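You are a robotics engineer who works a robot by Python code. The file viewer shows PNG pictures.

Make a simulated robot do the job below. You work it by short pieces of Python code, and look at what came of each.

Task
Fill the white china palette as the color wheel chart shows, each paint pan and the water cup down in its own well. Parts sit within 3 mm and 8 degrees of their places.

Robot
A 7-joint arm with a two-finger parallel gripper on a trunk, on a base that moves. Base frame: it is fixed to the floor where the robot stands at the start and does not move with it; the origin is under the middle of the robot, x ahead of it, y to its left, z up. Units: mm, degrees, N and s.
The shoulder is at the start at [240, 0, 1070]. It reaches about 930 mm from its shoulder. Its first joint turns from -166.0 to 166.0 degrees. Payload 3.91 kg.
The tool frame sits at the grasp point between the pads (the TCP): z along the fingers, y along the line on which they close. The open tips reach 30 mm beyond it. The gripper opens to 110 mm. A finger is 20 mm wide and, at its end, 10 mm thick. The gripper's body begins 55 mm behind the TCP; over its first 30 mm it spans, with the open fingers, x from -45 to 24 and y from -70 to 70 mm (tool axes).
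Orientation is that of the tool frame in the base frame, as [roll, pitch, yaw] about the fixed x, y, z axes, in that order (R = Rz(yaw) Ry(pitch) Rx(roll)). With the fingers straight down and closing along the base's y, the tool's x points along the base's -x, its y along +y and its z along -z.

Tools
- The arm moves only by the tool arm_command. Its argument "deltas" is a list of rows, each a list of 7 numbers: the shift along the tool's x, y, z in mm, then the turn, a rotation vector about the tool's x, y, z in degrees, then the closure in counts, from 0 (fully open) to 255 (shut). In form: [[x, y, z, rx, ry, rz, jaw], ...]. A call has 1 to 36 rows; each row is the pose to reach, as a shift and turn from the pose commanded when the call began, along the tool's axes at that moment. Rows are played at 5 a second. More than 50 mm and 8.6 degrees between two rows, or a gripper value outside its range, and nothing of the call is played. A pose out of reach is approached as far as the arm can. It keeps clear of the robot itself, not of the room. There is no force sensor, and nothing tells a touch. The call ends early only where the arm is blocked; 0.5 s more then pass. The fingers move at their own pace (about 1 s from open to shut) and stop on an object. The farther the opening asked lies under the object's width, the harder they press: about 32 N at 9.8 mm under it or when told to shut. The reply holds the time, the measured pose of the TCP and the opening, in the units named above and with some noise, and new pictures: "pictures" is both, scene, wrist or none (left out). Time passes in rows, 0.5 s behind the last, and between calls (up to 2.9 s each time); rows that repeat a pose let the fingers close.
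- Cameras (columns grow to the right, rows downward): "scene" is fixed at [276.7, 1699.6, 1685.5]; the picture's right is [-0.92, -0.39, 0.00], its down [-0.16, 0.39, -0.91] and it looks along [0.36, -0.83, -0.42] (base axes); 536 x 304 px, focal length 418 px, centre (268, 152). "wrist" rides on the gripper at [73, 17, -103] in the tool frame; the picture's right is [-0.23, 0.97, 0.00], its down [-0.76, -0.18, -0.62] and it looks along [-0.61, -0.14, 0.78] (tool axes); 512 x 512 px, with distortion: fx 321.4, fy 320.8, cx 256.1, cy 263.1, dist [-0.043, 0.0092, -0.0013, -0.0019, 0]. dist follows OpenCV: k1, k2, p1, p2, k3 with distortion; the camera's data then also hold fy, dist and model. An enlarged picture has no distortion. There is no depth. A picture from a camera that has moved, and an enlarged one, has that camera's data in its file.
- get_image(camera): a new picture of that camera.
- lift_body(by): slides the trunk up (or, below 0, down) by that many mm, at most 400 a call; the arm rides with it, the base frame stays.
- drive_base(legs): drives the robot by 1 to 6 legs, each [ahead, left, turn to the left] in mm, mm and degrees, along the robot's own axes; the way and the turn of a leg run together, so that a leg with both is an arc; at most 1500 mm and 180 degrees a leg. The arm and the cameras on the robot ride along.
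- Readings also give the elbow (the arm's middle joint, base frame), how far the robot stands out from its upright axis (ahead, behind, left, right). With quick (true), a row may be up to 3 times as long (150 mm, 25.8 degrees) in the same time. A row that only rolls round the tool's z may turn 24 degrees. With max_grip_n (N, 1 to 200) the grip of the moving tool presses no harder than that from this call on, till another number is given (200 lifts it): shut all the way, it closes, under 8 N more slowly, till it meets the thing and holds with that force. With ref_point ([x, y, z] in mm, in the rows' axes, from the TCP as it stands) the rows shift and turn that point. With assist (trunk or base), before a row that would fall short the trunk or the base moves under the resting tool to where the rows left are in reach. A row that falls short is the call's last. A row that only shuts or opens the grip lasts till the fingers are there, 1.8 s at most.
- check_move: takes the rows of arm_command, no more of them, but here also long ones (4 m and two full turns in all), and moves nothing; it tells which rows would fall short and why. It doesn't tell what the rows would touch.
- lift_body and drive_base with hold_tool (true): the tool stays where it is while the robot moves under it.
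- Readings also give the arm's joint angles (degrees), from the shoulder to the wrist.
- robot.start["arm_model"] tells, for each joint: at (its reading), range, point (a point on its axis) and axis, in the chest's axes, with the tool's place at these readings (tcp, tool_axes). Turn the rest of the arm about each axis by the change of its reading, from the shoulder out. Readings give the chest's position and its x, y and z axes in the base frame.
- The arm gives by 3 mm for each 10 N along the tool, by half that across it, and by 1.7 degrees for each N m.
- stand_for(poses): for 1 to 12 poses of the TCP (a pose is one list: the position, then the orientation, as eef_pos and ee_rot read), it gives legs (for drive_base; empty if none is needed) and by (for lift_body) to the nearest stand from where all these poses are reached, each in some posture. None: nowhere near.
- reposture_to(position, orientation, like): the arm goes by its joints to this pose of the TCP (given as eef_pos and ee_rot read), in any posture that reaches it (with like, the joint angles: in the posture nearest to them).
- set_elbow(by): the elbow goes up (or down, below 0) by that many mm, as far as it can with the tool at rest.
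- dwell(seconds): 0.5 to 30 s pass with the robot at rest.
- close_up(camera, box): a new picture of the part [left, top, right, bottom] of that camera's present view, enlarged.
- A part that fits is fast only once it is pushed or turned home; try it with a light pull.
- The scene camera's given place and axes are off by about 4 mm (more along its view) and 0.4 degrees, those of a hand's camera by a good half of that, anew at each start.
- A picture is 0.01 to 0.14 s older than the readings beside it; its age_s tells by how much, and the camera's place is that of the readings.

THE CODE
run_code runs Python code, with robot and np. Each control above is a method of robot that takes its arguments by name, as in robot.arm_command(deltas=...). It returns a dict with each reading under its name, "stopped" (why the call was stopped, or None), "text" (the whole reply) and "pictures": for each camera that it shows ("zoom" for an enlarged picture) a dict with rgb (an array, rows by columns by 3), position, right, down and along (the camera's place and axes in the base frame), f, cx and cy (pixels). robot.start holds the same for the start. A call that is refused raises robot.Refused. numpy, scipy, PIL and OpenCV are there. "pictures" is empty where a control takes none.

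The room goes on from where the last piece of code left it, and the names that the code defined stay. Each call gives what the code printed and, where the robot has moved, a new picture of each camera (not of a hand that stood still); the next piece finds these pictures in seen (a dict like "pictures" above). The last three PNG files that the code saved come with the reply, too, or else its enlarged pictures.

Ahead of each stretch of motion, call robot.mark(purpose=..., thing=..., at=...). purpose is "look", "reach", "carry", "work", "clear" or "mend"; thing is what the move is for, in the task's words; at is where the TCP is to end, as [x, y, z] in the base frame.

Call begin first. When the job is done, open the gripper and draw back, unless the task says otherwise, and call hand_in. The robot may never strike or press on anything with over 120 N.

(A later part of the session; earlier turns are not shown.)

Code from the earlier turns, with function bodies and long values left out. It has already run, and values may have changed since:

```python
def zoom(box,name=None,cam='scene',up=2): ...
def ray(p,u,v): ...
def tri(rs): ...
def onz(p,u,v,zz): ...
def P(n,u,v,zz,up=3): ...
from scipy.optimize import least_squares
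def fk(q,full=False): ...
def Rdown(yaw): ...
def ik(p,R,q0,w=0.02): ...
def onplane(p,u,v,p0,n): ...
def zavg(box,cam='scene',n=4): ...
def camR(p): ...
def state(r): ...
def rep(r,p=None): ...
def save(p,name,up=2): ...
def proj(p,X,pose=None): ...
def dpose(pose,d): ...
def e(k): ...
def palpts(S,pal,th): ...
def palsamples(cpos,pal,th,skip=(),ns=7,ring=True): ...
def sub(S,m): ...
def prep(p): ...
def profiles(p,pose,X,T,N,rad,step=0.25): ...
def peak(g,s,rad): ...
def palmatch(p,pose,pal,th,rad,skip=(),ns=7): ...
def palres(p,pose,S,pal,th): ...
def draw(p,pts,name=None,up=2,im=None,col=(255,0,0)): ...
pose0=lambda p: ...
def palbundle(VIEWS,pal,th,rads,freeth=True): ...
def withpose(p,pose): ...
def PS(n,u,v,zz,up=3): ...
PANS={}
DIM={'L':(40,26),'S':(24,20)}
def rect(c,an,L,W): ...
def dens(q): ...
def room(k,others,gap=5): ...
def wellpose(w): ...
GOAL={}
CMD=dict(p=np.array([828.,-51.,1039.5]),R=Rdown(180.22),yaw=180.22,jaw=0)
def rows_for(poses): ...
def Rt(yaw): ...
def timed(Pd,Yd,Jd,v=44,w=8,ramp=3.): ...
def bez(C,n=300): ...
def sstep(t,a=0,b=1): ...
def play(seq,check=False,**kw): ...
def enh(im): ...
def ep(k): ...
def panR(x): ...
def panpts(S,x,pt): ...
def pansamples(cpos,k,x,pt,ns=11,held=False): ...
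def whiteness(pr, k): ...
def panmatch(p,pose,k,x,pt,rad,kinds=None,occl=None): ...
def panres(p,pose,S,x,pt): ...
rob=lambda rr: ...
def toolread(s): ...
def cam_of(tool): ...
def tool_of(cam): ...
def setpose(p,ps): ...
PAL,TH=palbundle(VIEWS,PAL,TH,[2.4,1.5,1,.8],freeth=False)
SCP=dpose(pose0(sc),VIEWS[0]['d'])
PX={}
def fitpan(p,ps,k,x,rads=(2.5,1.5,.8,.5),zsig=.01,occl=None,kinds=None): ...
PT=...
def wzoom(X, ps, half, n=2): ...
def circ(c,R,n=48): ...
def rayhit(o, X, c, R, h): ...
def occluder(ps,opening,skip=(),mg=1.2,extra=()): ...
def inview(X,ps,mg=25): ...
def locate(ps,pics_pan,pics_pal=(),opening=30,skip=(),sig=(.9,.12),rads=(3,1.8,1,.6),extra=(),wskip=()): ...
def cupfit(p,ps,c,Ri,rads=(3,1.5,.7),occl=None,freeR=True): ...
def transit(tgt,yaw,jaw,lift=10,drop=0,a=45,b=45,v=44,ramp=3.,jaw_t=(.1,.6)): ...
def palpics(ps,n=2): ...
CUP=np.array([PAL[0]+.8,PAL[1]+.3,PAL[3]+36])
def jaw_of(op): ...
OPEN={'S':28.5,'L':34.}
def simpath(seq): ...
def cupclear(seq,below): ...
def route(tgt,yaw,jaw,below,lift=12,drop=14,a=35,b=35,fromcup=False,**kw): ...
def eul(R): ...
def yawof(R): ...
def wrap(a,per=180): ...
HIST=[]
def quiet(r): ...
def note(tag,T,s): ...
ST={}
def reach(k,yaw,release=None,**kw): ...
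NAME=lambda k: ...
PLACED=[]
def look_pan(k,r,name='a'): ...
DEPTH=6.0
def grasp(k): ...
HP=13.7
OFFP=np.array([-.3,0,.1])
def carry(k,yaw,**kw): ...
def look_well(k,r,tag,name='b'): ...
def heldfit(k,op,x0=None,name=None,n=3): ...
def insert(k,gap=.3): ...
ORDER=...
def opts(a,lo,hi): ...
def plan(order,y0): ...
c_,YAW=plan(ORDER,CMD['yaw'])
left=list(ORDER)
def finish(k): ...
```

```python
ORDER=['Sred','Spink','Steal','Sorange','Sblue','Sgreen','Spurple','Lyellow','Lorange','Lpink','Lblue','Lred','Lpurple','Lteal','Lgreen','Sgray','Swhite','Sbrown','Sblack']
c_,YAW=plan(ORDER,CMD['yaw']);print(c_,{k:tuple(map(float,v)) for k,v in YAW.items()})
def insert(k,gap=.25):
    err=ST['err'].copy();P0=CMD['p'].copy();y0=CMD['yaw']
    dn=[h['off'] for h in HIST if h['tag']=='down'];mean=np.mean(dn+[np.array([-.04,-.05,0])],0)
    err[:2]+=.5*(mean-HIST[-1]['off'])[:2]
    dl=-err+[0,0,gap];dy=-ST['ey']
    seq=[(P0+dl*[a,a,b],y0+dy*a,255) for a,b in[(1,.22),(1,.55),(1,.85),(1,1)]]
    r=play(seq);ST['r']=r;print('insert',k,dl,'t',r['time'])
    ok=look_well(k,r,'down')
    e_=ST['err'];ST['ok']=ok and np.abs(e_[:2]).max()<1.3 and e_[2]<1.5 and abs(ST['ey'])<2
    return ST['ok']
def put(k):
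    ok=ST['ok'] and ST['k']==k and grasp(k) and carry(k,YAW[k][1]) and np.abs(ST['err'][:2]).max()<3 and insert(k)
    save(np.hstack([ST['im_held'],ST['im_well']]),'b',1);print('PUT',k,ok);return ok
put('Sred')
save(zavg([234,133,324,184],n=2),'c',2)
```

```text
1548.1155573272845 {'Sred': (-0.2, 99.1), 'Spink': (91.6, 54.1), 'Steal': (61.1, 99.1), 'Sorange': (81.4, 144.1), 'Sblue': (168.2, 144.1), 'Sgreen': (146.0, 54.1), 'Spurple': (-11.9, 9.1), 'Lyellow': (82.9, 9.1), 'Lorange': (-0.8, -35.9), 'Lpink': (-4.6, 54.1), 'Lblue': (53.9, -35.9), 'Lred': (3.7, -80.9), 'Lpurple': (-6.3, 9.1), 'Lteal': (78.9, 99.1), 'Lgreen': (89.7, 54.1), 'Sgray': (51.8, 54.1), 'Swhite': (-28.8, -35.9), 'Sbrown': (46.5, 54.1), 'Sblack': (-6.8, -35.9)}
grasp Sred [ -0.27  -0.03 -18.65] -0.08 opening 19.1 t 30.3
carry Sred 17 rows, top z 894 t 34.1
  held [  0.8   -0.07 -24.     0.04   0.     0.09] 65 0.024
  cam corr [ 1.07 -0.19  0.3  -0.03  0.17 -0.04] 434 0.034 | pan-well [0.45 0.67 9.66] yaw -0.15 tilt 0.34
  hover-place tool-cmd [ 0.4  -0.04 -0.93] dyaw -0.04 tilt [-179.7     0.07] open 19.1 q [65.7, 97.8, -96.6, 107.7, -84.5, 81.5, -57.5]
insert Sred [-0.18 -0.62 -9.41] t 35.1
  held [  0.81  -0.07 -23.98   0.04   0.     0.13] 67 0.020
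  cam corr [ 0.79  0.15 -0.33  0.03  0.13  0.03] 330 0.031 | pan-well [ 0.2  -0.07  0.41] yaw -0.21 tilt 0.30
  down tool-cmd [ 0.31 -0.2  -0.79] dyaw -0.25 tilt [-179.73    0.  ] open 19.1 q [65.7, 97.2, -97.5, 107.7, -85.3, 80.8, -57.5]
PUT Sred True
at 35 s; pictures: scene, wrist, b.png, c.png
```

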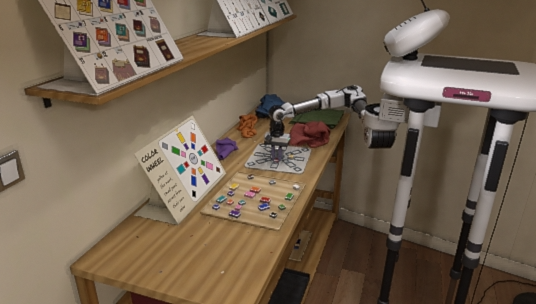

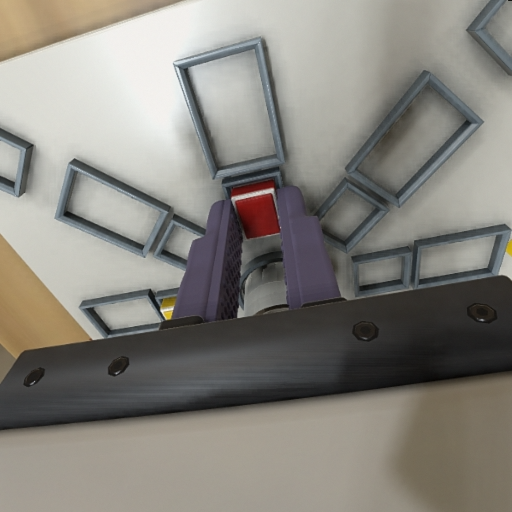

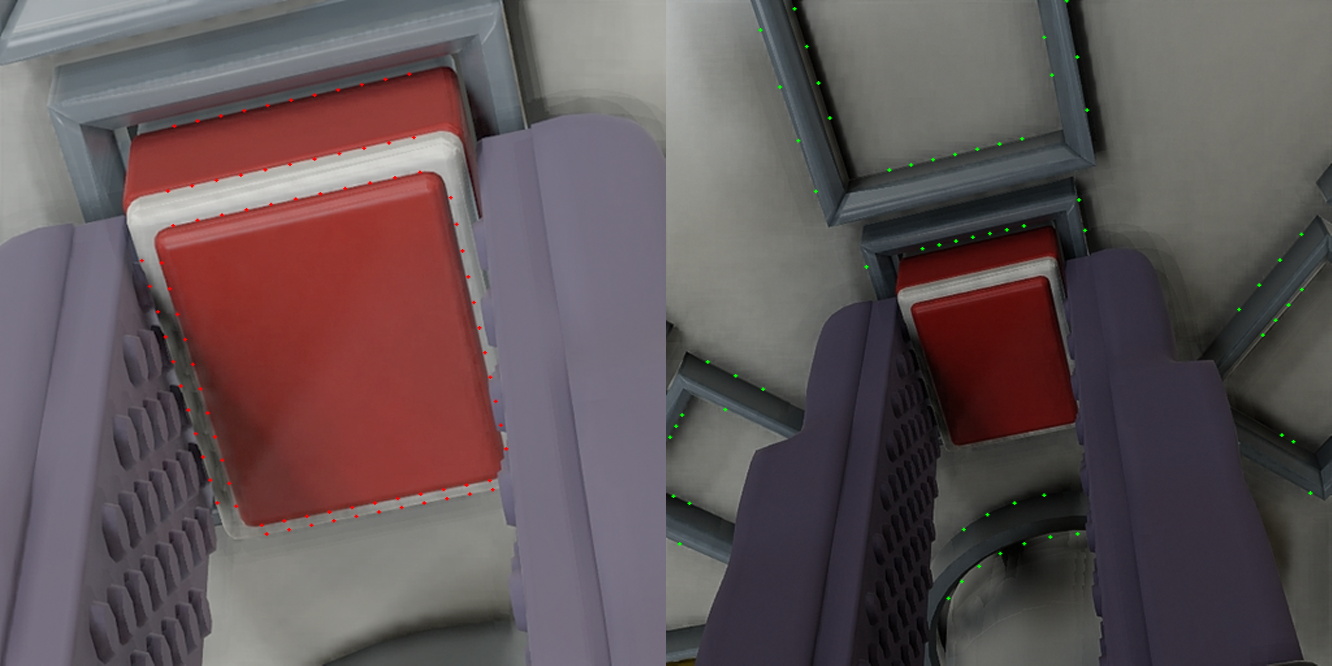

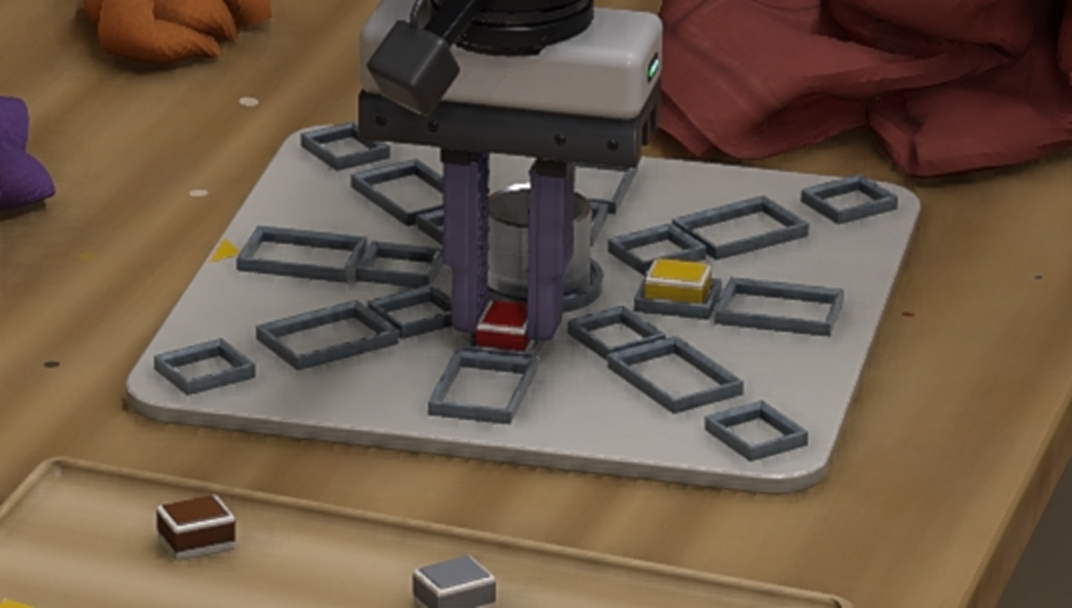

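```python
def seat(ks,p=None):
    p=p or zavg([234,133,324,184],n=3)
    for k in ks:
        x=PX[k].copy();x0=x.copy()
        for rad in (2.5,1.5):
            S=panmatch(p,SCP,k,x,PT,rad,kinds=['cake','b1'])
            if len(S['n'])<10: break
            x=least_squares(lambda y:np.r_[.4*rob(panres(p,SCP,S,y,PT)/.4),(y-x0)/[.4,.4,3,1.5]],x).x
        print('  seat',k,x-x0,len(S['n']))
    return p
seat(['Syellow'])
ok=reach('Spink',YAW['Spink'][0],release=finish('Sred'))
if ok: put('Spink')
save(zavg([234,133,324,184],n=2),'c',2)
```

```text
seat Syellow [ 0.07  0.02 -0.06 -0.08] 64
reach Spink 14 rows, top z 899 t 39.3
  cam corr [ 0.25 -0.36 -0.31 -0.07  0.04 -0.01] 434 0.056 | pan moved [-0.15  0.08  0.   -0.17] 88 0.029
  hover-pick tool-cmd [-0.43  0.12 -0.05] dyaw 0.01 tilt [-179.9    0.2] open 28.2 q [7.4, 97.6, -98.2, 88.9, -82.2, 82.1, -11.0]
grasp Spink [  0.53  -0.25 -19.05] -0.18 opening 19.2 t 41.7
carry Spink 15 rows, top z 894 t 45.0
  held [  0.22   0.05 -23.5    0.    -0.     0.17] 64 0.023
  cam corr [ 0.44 -0.96 -0.26  0.1   0.13  0.  ] 369 0.031 | pan-well [ 0.81 -0.82 11.14] yaw -0.04 tilt 0.43
  hover-place tool-cmd [ 0.65 -1.18  0.04] dyaw 0.11 tilt [-179.58   -0.04] open 19.2 q [60.7, 99.3, -99.1, 97.7, -81.7, 79.9, -18.4]
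insert Spink [ -0.49   0.31 -10.89] t 46.3
  held [  0.17  -0.02 -23.57   0.01  -0.     0.34] 58 0.035
  cam corr [-0.24 -1.62 -0.19  0.09  0.13  0.02] 280 0.033 | pan-well [ 0.24 -0.35 -0.01] yaw -0.01 tilt 0.42
  down tool-cmd [ 0.51 -0.93 -0.15] dyaw 0.09 tilt [-179.63   -0.13] open 19.2 q [60.6, 98.5, -100.0, 97.8, -82.6, 79.0, -18.1]
PUT Spink True
at 46 s; pictures: scene, wrist, a.png, b.png, c.png
```

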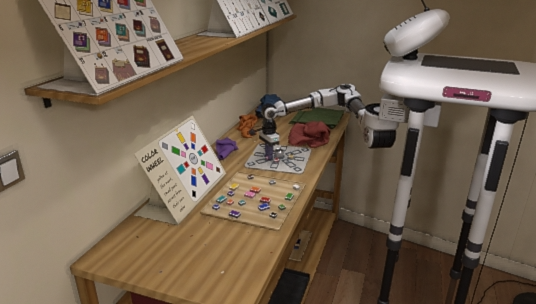

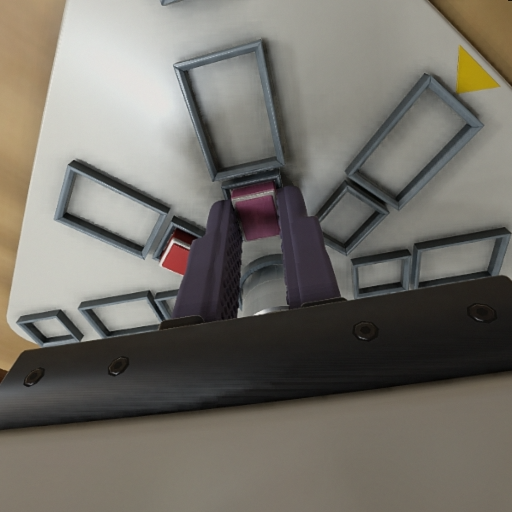

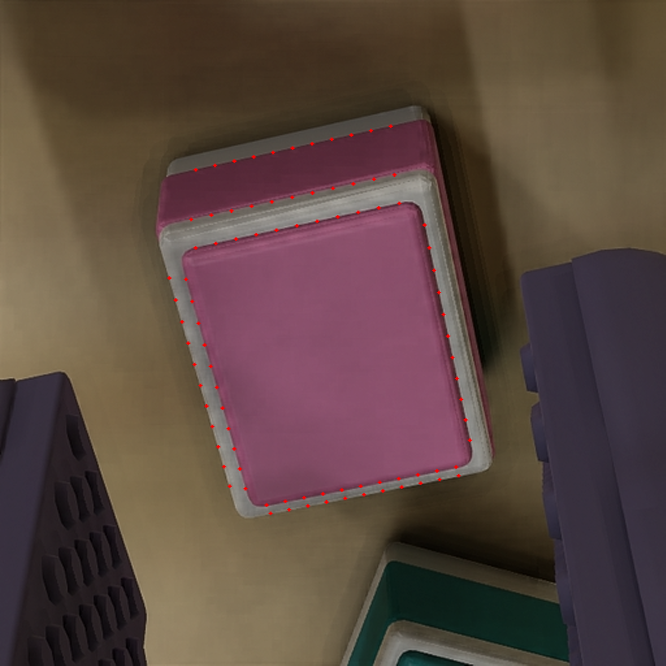

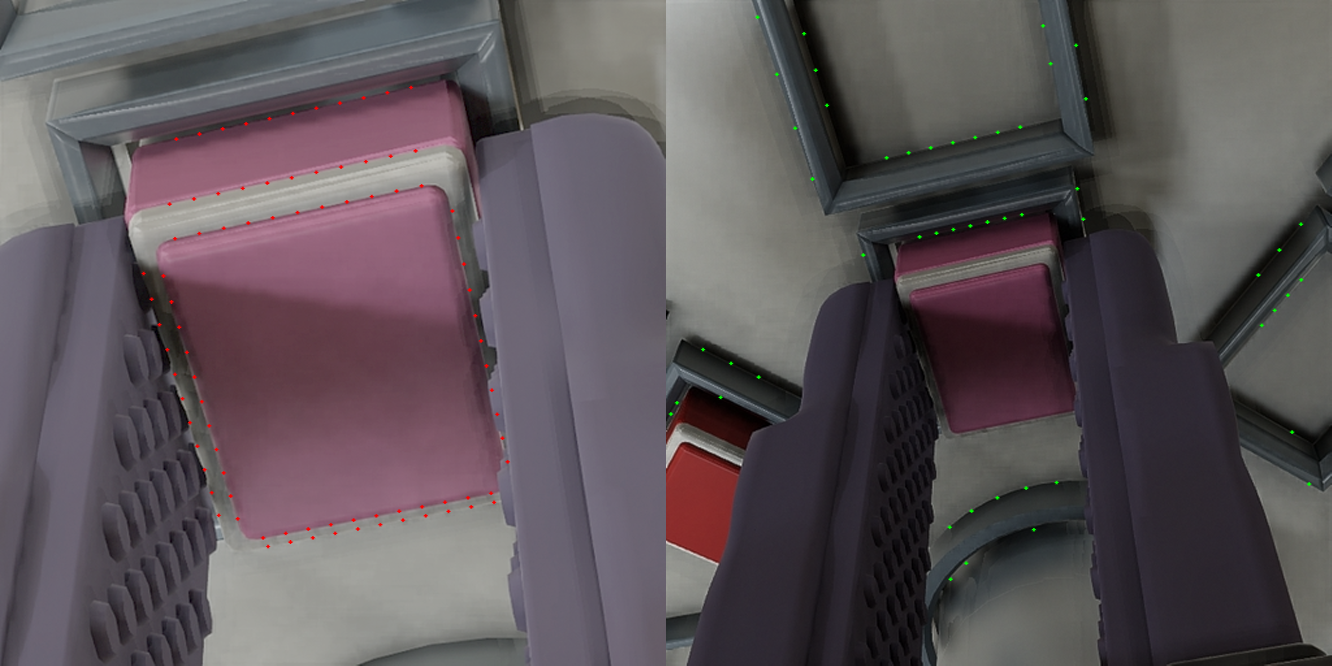

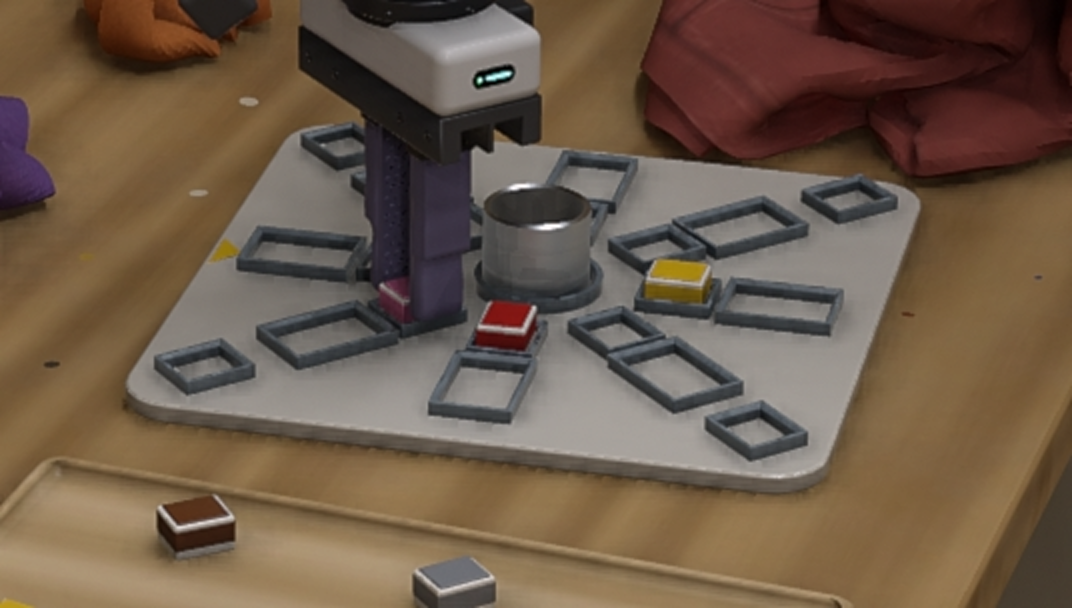

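```python
def insert(k,gap=.25):
    err=ST['err'].copy();P0=CMD['p'].copy();y0=CMD['yaw']
    dn=[h['off'] for h in HIST if h['tag']=='down'];mean=np.mean(dn+[np.array([-.04,-.05,0])],0)
    err[:2]+=.3*(mean-HIST[-1]['off'])[:2]
    dl=-err+[0,0,gap];dy=-ST['ey']
    seq=[(P0+dl*[a,a,b],y0+dy*a,255) for a,b in[(1,.22),(1,.55),(1,.85),(1,1)]]
    r=play(seq);ST['r']=r;print('insert',k,dl,'t',r['time'])
    ok=look_well(k,r,'down')
    e_=ST['err'];ST['ok']=ok and np.abs(e_[:2]).max()<1.3 and e_[2]<1.5 and abs(ST['ey'])<2
    return ST['ok']
OFFP=np.array([.2,-.5,-.3])
def cycle(k,prev):
    ok=reach(k,YAW[k][0],release=finish(prev))
    ok=ok and put(k)
    p=zavg([234,133,324,184],n=2);save(p,'c',2);return ok
cycle('Steal','Spink')
```

```text
reach Steal 14 rows, top z 899 t 50.3
  cam corr [-0.28 -0.76  0.13  0.01  0.07 -0.05] 363 0.043 | pan moved [-0.01  0.12  0.    0.28] 88 0.027
  hover-pick tool-cmd [-0.62 -1.09 -0.15] dyaw -0.02 tilt [-179.79   -0.03] open 28.2 q [13.4, 99.6, -99.2, 94.0, -80.9, 80.2, 18.2]
grasp Steal [  0.89   0.85 -18.95] 0.3 opening 19.2 t 52.4
carry Steal 17 rows, top z 939 t 56.3
  held [  0.29  -0.03 -23.47  -0.    -0.01   0.36] 68 0.038
  cam corr [ 0.14 -0.76  0.04  0.01  0.15  0.03] 541 0.055 | pan-well [-0.47 -1.73 10.13] yaw -0.26 tilt 0.56
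  hover-place tool-cmd [ 0.02 -2.4  -1.4 ] dyaw -0.11 tilt [-179.54   -0.02] open 19.2 q [71.8, 95.2, -95.9, 95.7, -85.3, 83.9, -75.2]
insert Steal [ 0.44  1.11 -9.88] t 57.5
  held [  0.3   -0.04 -23.44  -0.    -0.01   0.35] 69 0.035
  cam corr [ 0.01 -0.77  0.22 -0.01  0.15 -0.01] 450 0.054 | pan-well [-0.08  0.45  0.65] yaw 0.05 tilt 0.40
  down tool-cmd [-0.18 -1.38 -1.02] dyaw -0.06 tilt [-179.77   -0.02] open 19.2 q [71.7, 94.5, -96.6, 96.0, -86.1, 83.0, -75.1]
PUT Steal True
at 58 s; pictures: scene, wrist, a.png, b.png, c.png
```

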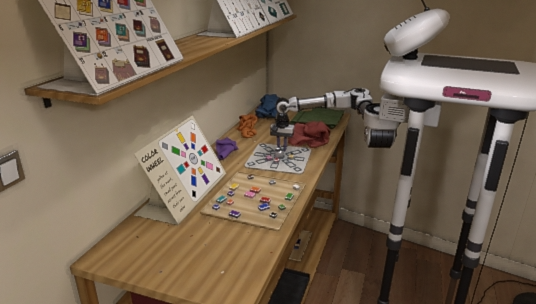

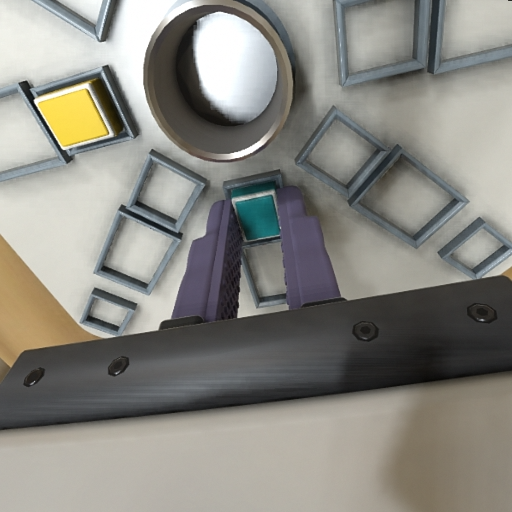

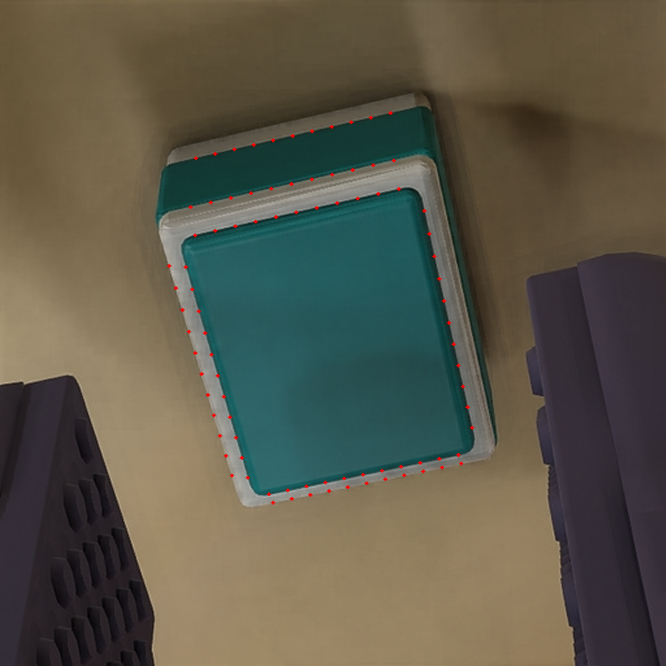

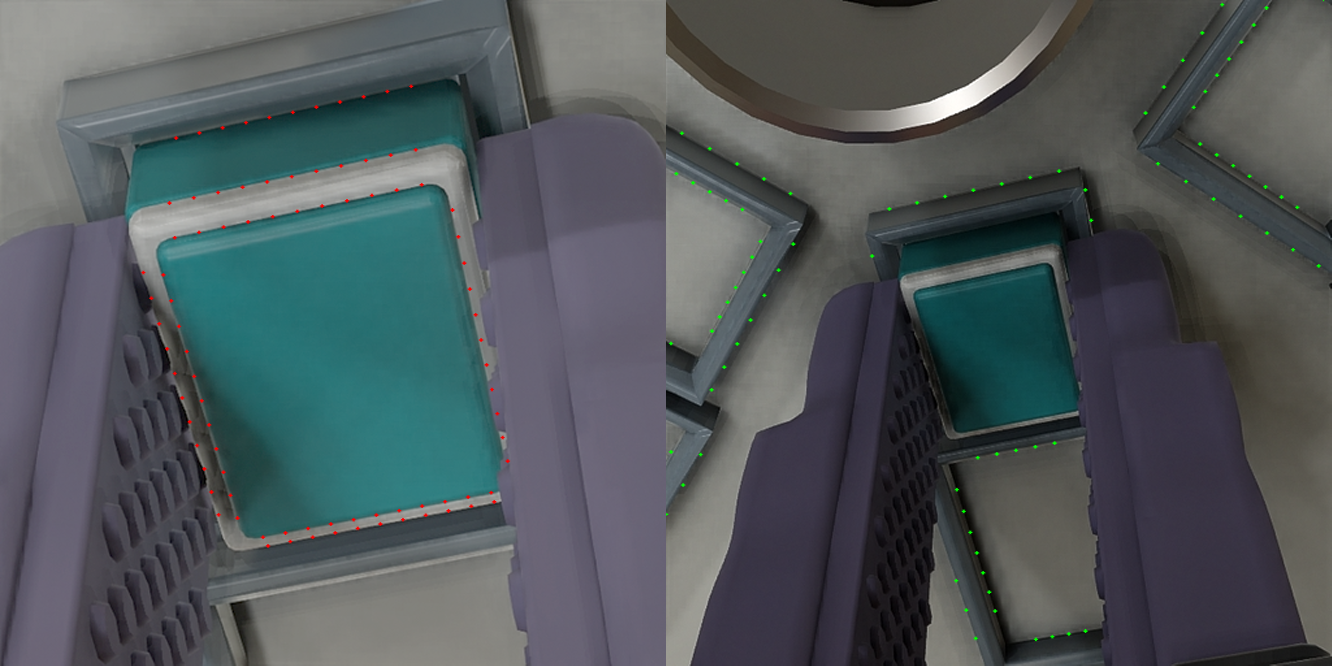

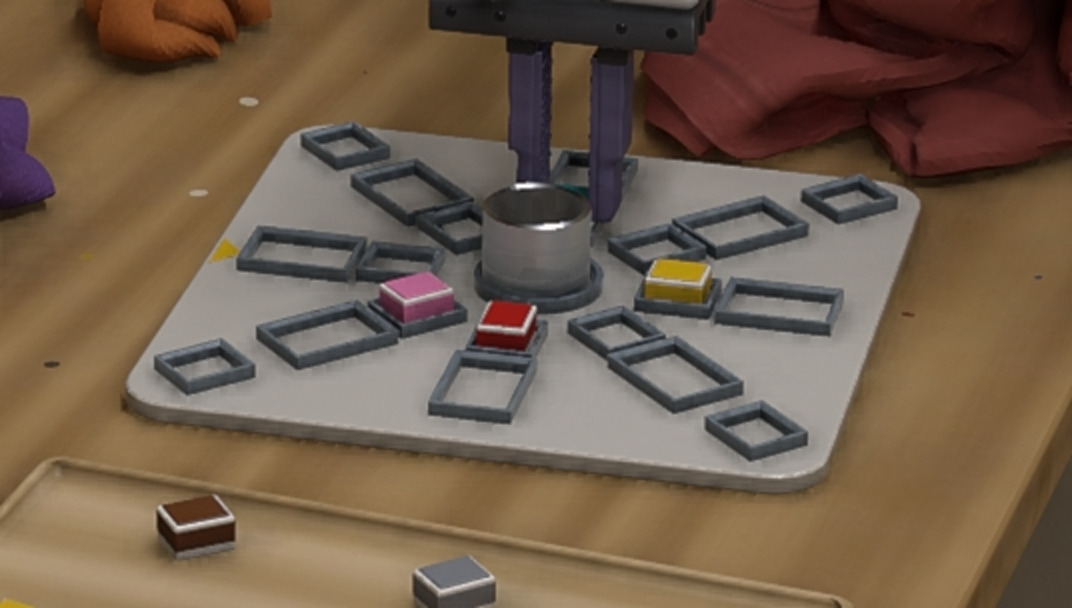

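```python
c=cam_of(ST['T']);p=wzoom(CUP-[0,0,12],c,36);
im=draw(p,proj(p,circ(np.array([PAL[0],PAL[1],PAL[3]+34.9]),22)));S=palsamples(c[1],PAL,TH);S=sub(S,S['W']=='ring');draw(p,proj(p,palpts(S,PAL,TH)),'a',im=im,col=(0,255,0))
p=zavg([255,140,300,170],n=4);im=draw(p,proj(p,circ(np.array([PAL[0],PAL[1],PAL[3]+34.9]),22),SCP),'b')
seat(['Syellow','Sred','Spink']);
```

```text
seat Syellow [ 0.04  0.01 -0.01 -0.16] 64
  seat Sred [0.14 0.05 0.29 0.2 ] 64
  seat Spink [-0.05 -0.03  0.65  0.04] 45
at 58 s; pictures: a.png, b.png
```

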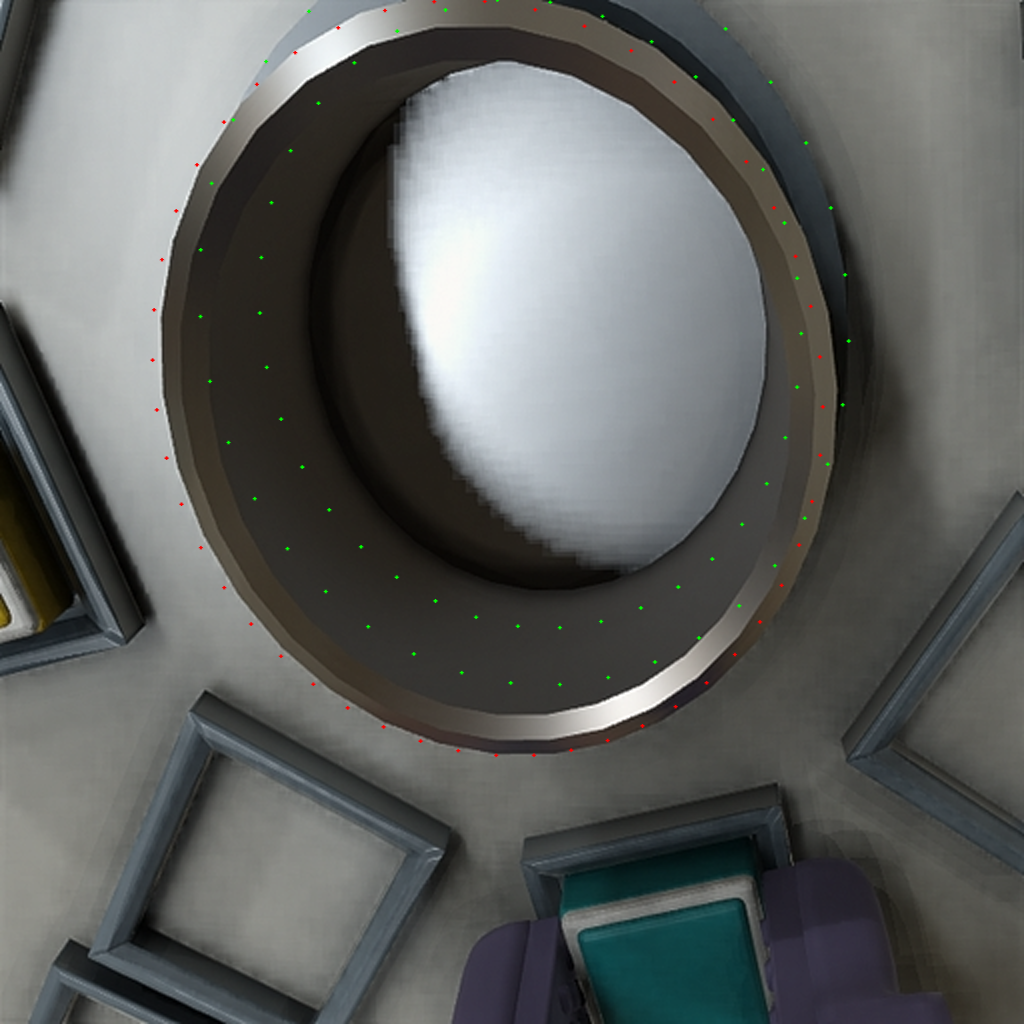

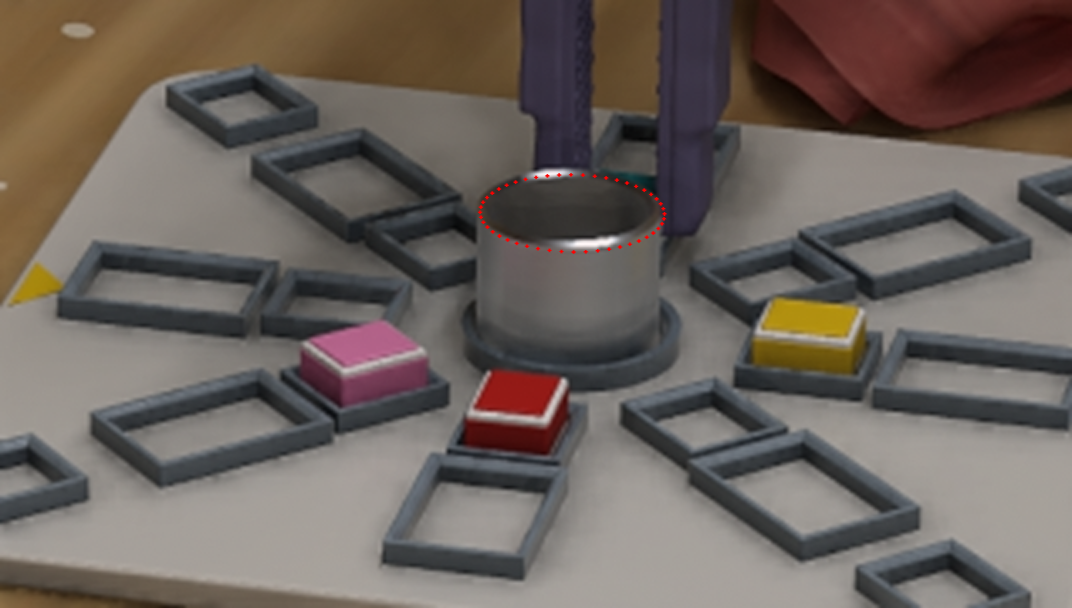

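```python
def insert(k,gap=.15):
    err=ST['err'].copy();P0=CMD['p'].copy();y0=CMD['yaw']
    dn=[h['off'] for h in HIST if h['tag']=='down'];mean=np.mean(dn+[np.array([-.04,-.05,0])],0)
    err[:2]+=.45*(mean-HIST[-1]['off'])[:2]
    dl=-err+[0,0,gap];dy=-ST['ey']
    seq=[(P0+dl*[a,a,b],y0+dy*a,255) for a,b in[(1,.22),(1,.55),(1,.85),(1,1)]]
    r=play(seq);ST['r']=r;print('insert',k,dl,'t',r['time'])
    ok=look_well(k,r,'down')
    e_=ST['err'];ST['ok']=ok and np.abs(e_[:2]).max()<1.3 and e_[2]<1.5 and abs(ST['ey'])<2
    return ST['ok']
OFFT=np.array([0,-.3,-.2]);OFFP=np.array([.1,-.8,-.5])
cycle('Sorange','Steal')
```

```text
reach Sorange 17 rows, top z 934 t 62.3
  cam corr [ 0.26 -0.84  0.57 -0.04  0.02 -0.  ] 335 0.048 | pan moved [-0.19  0.11  0.    0.2 ] 88 0.024
  hover-pick tool-cmd [-0.24  0.48 -0.13] dyaw 0.15 tilt [-179.87    0.13] open 28.1 q [8.3, 97.8, -99.0, 81.8, -80.9, 82.4, -9.0]
grasp Sorange [  0.12  -0.62 -19.07] 0.05 opening 19.4 t 64.3
carry Sorange 14 rows, top z 894 t 67.4
  held [  0.98   0.02 -23.79  -0.01  -0.01   0.07] 69 0.020
  cam corr [-0.43  0.21  0.71 -0.11  0.11  0.04] 452 0.036 | pan-well [-0.57 -0.52 10.91] yaw -0.04 tilt 0.29
  hover-place tool-cmd [ 0.25 -1.74 -0.5 ] dyaw 0.12 tilt [-179.89    0.2 ] open 19.4 q [73.3, 96.1, -95.2, 114.4, -86.8, 82.6, -103.2]
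insert Sorange [  0.65  -0.01 -10.76] t 68.6
  held [  0.81   0.06 -24.08  -0.01  -0.01   0.34] 71 0.018
  cam corr [ 0.1   0.22  0.25 -0.12  0.1   0.05] 349 0.031 | pan-well [-0.06  0.41  0.01] yaw -0.11 tilt 0.59
  down tool-cmd [-0.05 -0.57 -0.35] dyaw 0.01 tilt [-179.82    0.23] open 19.4 q [73.0, 95.4, -96.4, 114.4, -87.9, 81.9, -102.8]
PUT Sorange True
at 69 s; pictures: scene, wrist, a.png, b.png, c.png
```

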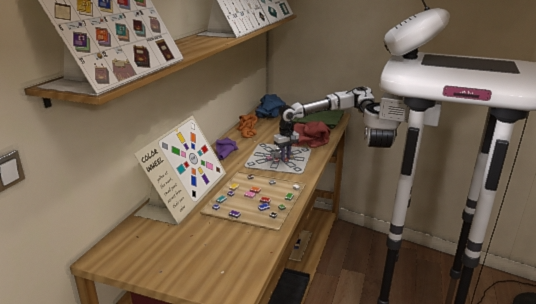

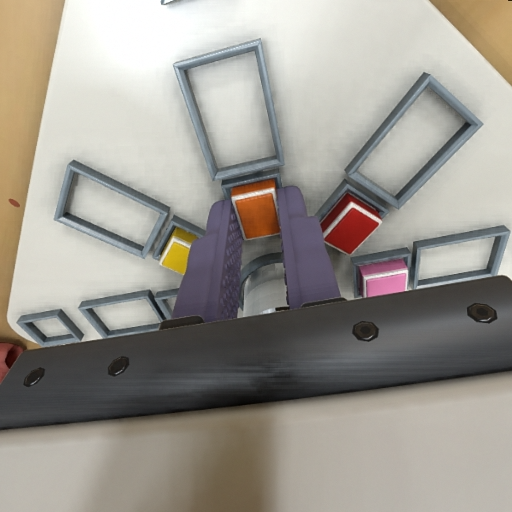

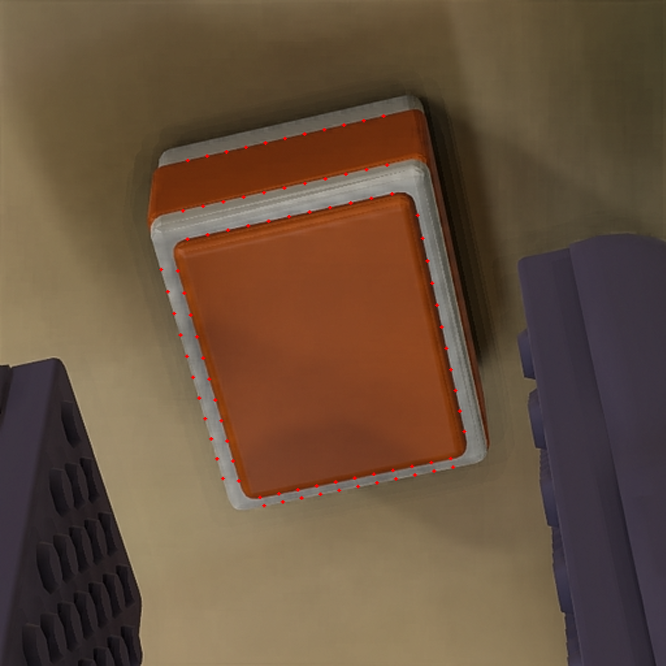

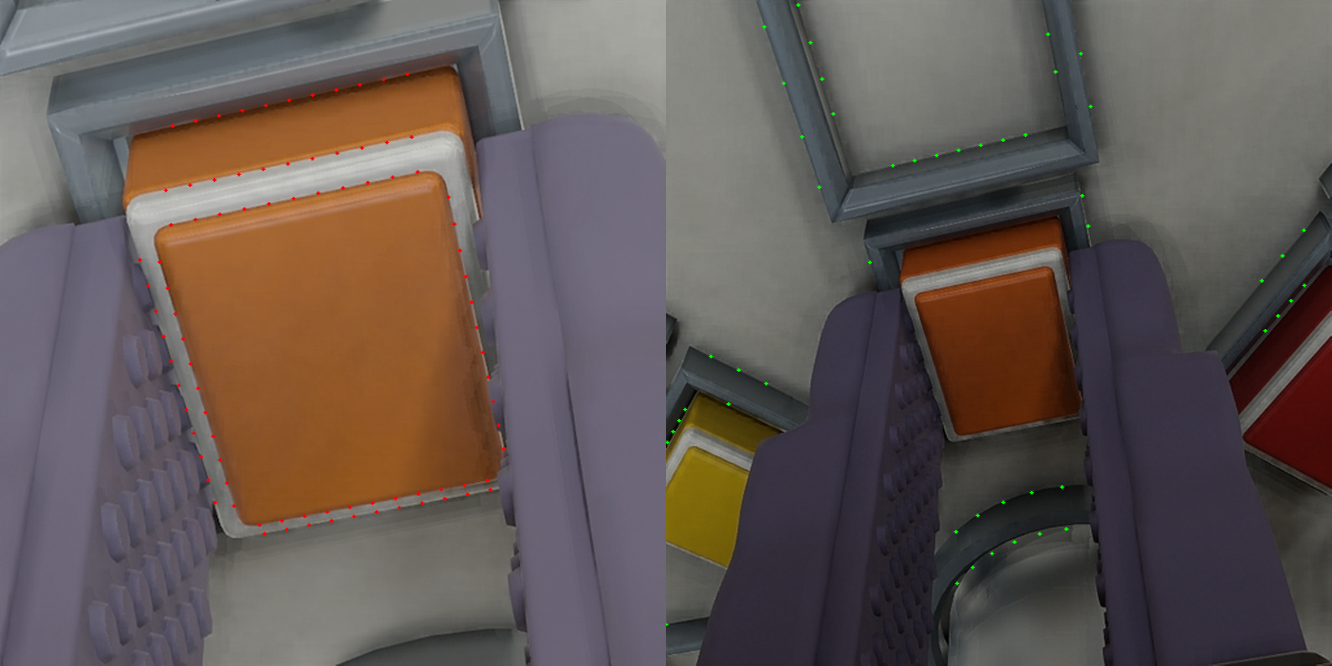

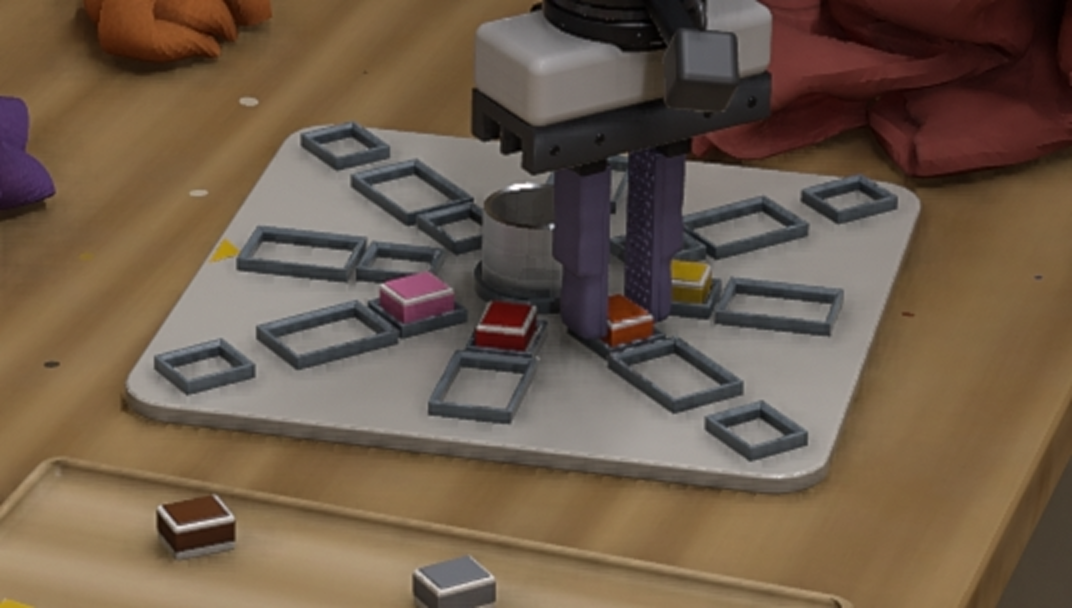

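```python
cycle('Sblue','Sorange')
```

```text
reach Sblue 16 rows, top z 899 t 73.2
  cam corr [-0.46  0.47  0.95 -0.06  0.02 -0.01] 247 0.050 | pan moved [-0.02 -0.06  0.   -0.17] 88 0.039
  hover-pick tool-cmd [ 0.32 -1.13 -1.06] dyaw 0.04 tilt [-179.99    0.09] open 28.3 q [-2.0, 93.8, -95.9, 64.8, -84.1, 86.2, -101.6]
grasp Sblue [ -0.38   0.79 -18.14] -0.21 opening 19.2 t 75.1
carry Sblue 18 rows, top z 929 t 79.1
  held [ -0.43   0.01 -23.86   0.    -0.    -0.14] 68 0.021
  cam corr [-0.16  0.64  0.35 -0.11  0.15  0.03] 442 0.055 | pan-well [ 0.2   0.71 10.46] yaw -0.31 tilt 0.20
  hover-place tool-cmd [ 0.04  0.19 -0.87] dyaw -0.16 tilt [-179.9    -0.04] open 19.2 q [65.0, 94.6, -95.2, 89.8, -85.3, 84.7, -119.2]
insert Sblue [ -0.2   -0.37 -10.31] t 80.2
  held [ -0.44   0.01 -23.87   0.01  -0.    -0.12] 68 0.021
  cam corr [ 0.01  0.6   0.16 -0.04  0.1  -0.03] 380 0.060 | pan-well [ 0.09 -0.52  0.66] yaw 0.20 tilt 0.20
  down tool-cmd [ 0.13 -0.65 -0.35] dyaw 0.04 tilt [-179.87   -0.04] open 19.2 q [65.0, 93.9, -96.0, 89.7, -86.0, 84.0, -119.8]
PUT Sblue True
at 80 s; pictures: scene, wrist, a.png, b.png, c.png
```

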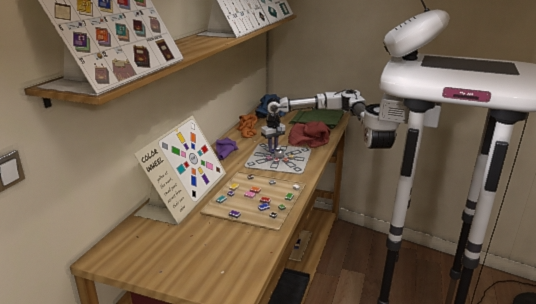

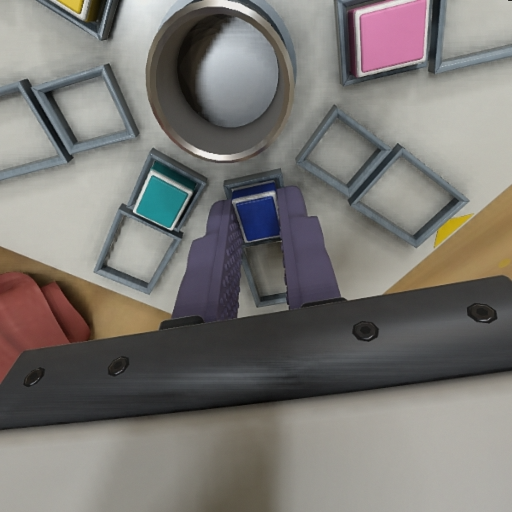

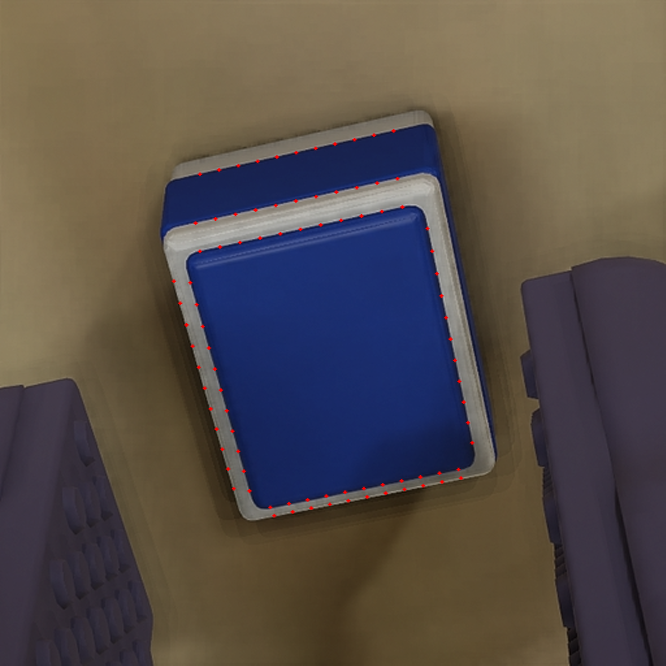

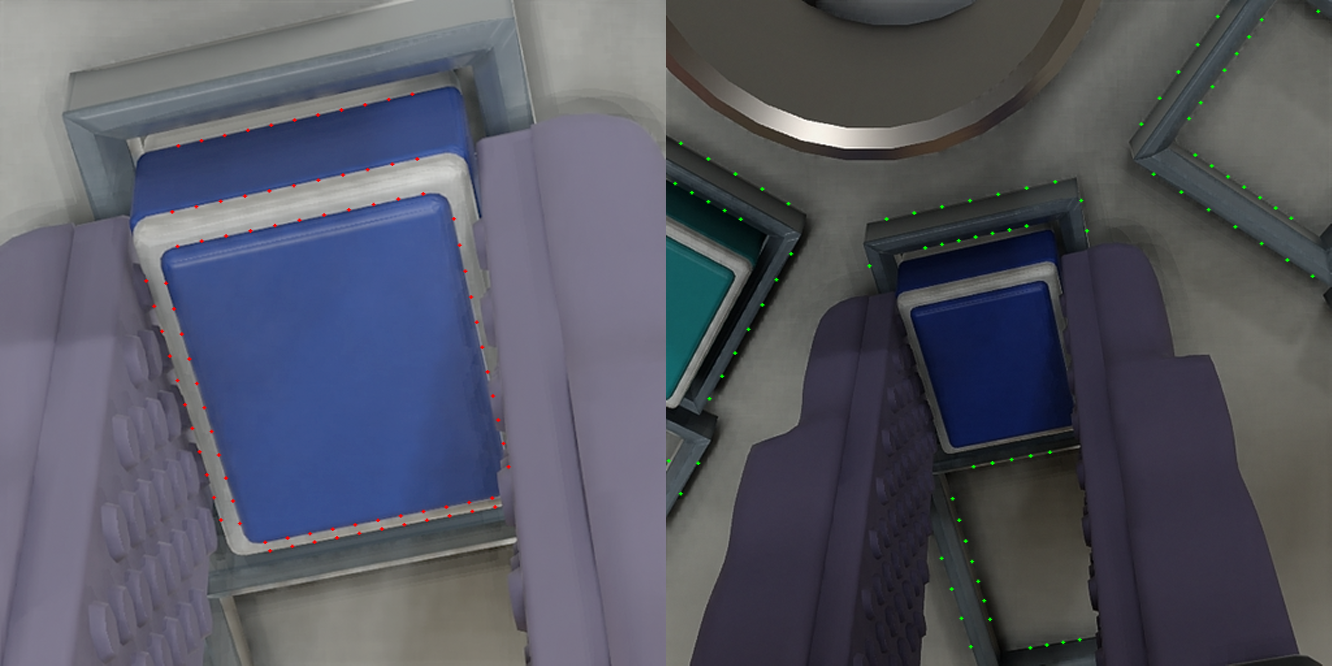

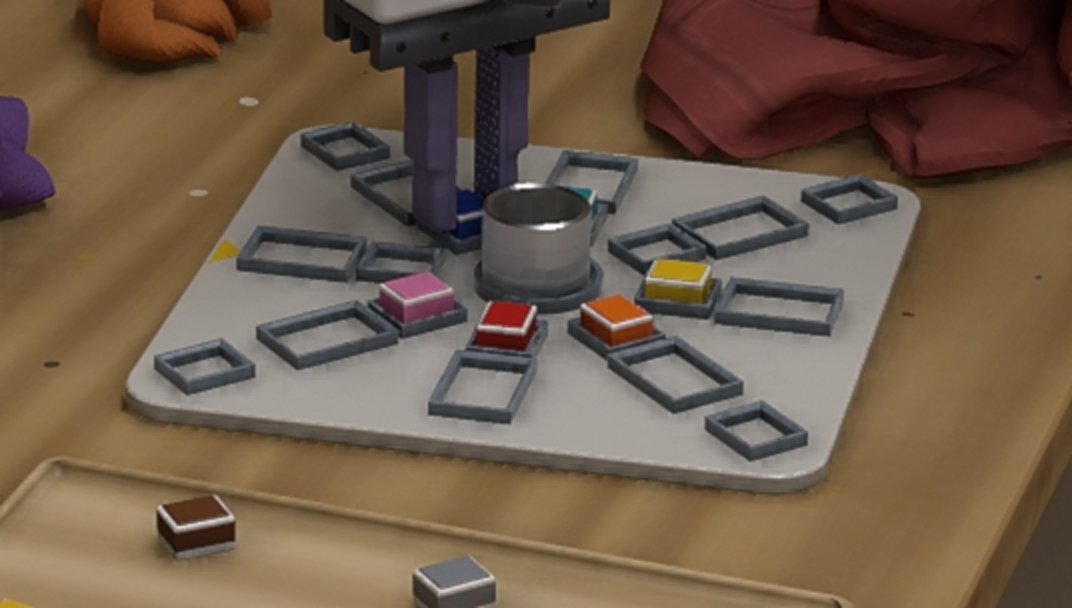

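```python
SEAT={}
def wseat(show=False):
    c=cam_of(ST['T']);op=ST['r']['opening'];out=[]
    for k in PLACED:
        if k=='Swhite' or not inview(PX[k][:3],c,28): continue
        oc=occluder(c,op,[k],mg=.5);S=pansamples(c[1],k,PX[k],PT)
        if oc(panpts(S,PX[k],PT)).mean()>.35: continue
        p=wzoom(PX[k][:3]-[0,0,3],c,30 if k[0]=='L' else 23,2);p['rgb']=enh(p['rgb'])
        x,S,m=fitpan(p,c,k,np.r_[PX[k],0,0],rads=(1.5,.9,.5),zsig=3,occl=oc,kinds=['cake','b1','sil'])
        d=x-np.r_[PX[k],0,0];SEAT.setdefault(k,[]).append(d);out.append('%s %s'%(k,np.round(d,1)))
    print('  seats:',' | '.join(out))
wseat()
cycle('Sgreen','Sblue');wseat()
```

```text
seats: Spink [ 0.3 -0.3  0.6  0.  -0.1 -0.3] | Steal [ 0.1  0.1 -0.5  0.1 -0.1 -0.9]
reach Sgreen 17 rows, top z 929 t 84.7
  cam corr [-0.17  0.06 -0.06 -0.01  0.04  0.  ] 274 0.048 | pan moved [0.06 0.04 0.   0.01] 88 0.022
  hover-pick tool-cmd [-0.95 -1.53 -2.68] dyaw 0.10 tilt [-179.96    0.02] open 28.3 q [20.4, 101.3, -96.2, 124.5, -84.1, 78.5, -43.0]
grasp Sgreen [  1.02   1.29 -16.52] -0.09 opening 19.2 t 86.9
carry Sgreen 16 rows, top z 919 t 90.6
  held [  0.67  -0.04 -24.78   0.01  -0.    -0.01] 56 0.041
  cam corr [ 0.26 -0.93  0.44  0.17  0.05 -0.  ] 270 0.033 | pan-well [-0.72  1.3  10.02] yaw -0.10 tilt 0.34
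  hover-place tool-cmd [-0.89 -0.19 -0.4 ] dyaw 0.04 tilt [-179.66   -0.06] open 19.2 q [77.0, 101.0, -99.3, 106.0, -81.7, 78.3, -26.6]
insert Sgreen [ 0.3  -1.12 -9.87] t 91.6
  held [  0.6   -0.07 -24.92   0.01  -0.    -0.05] 65 0.029
  cam corr [ 0.66 -0.55 -0.09  0.16  0.07  0.01] 257 0.032 | pan-well [0.76 0.13 1.08] yaw -0.00 tilt 0.39
  down tool-cmd [ 0.3  -0.2   0.67] dyaw 0.03 tilt [-179.65   -0.1 ] open 19.2 q [76.7, 100.2, -100.1, 105.5, -82.5, 77.7, -26.8]
PUT Sgreen True
  seats: Syellow [-0.6  0.4 -0.5  0.  -0.1 -0.9] | Steal [-0.   0.5  0.4  0.1  0.1 -0.4] | Sorange [-0.   0.6  0.6 -0.2 -0.1 -0.2] | Sblue [ 0.1 -0.5  0.5  0.1 -0.2 -0.4]
at 92 s; pictures: scene, wrist, a.png, b.png, c.png
```

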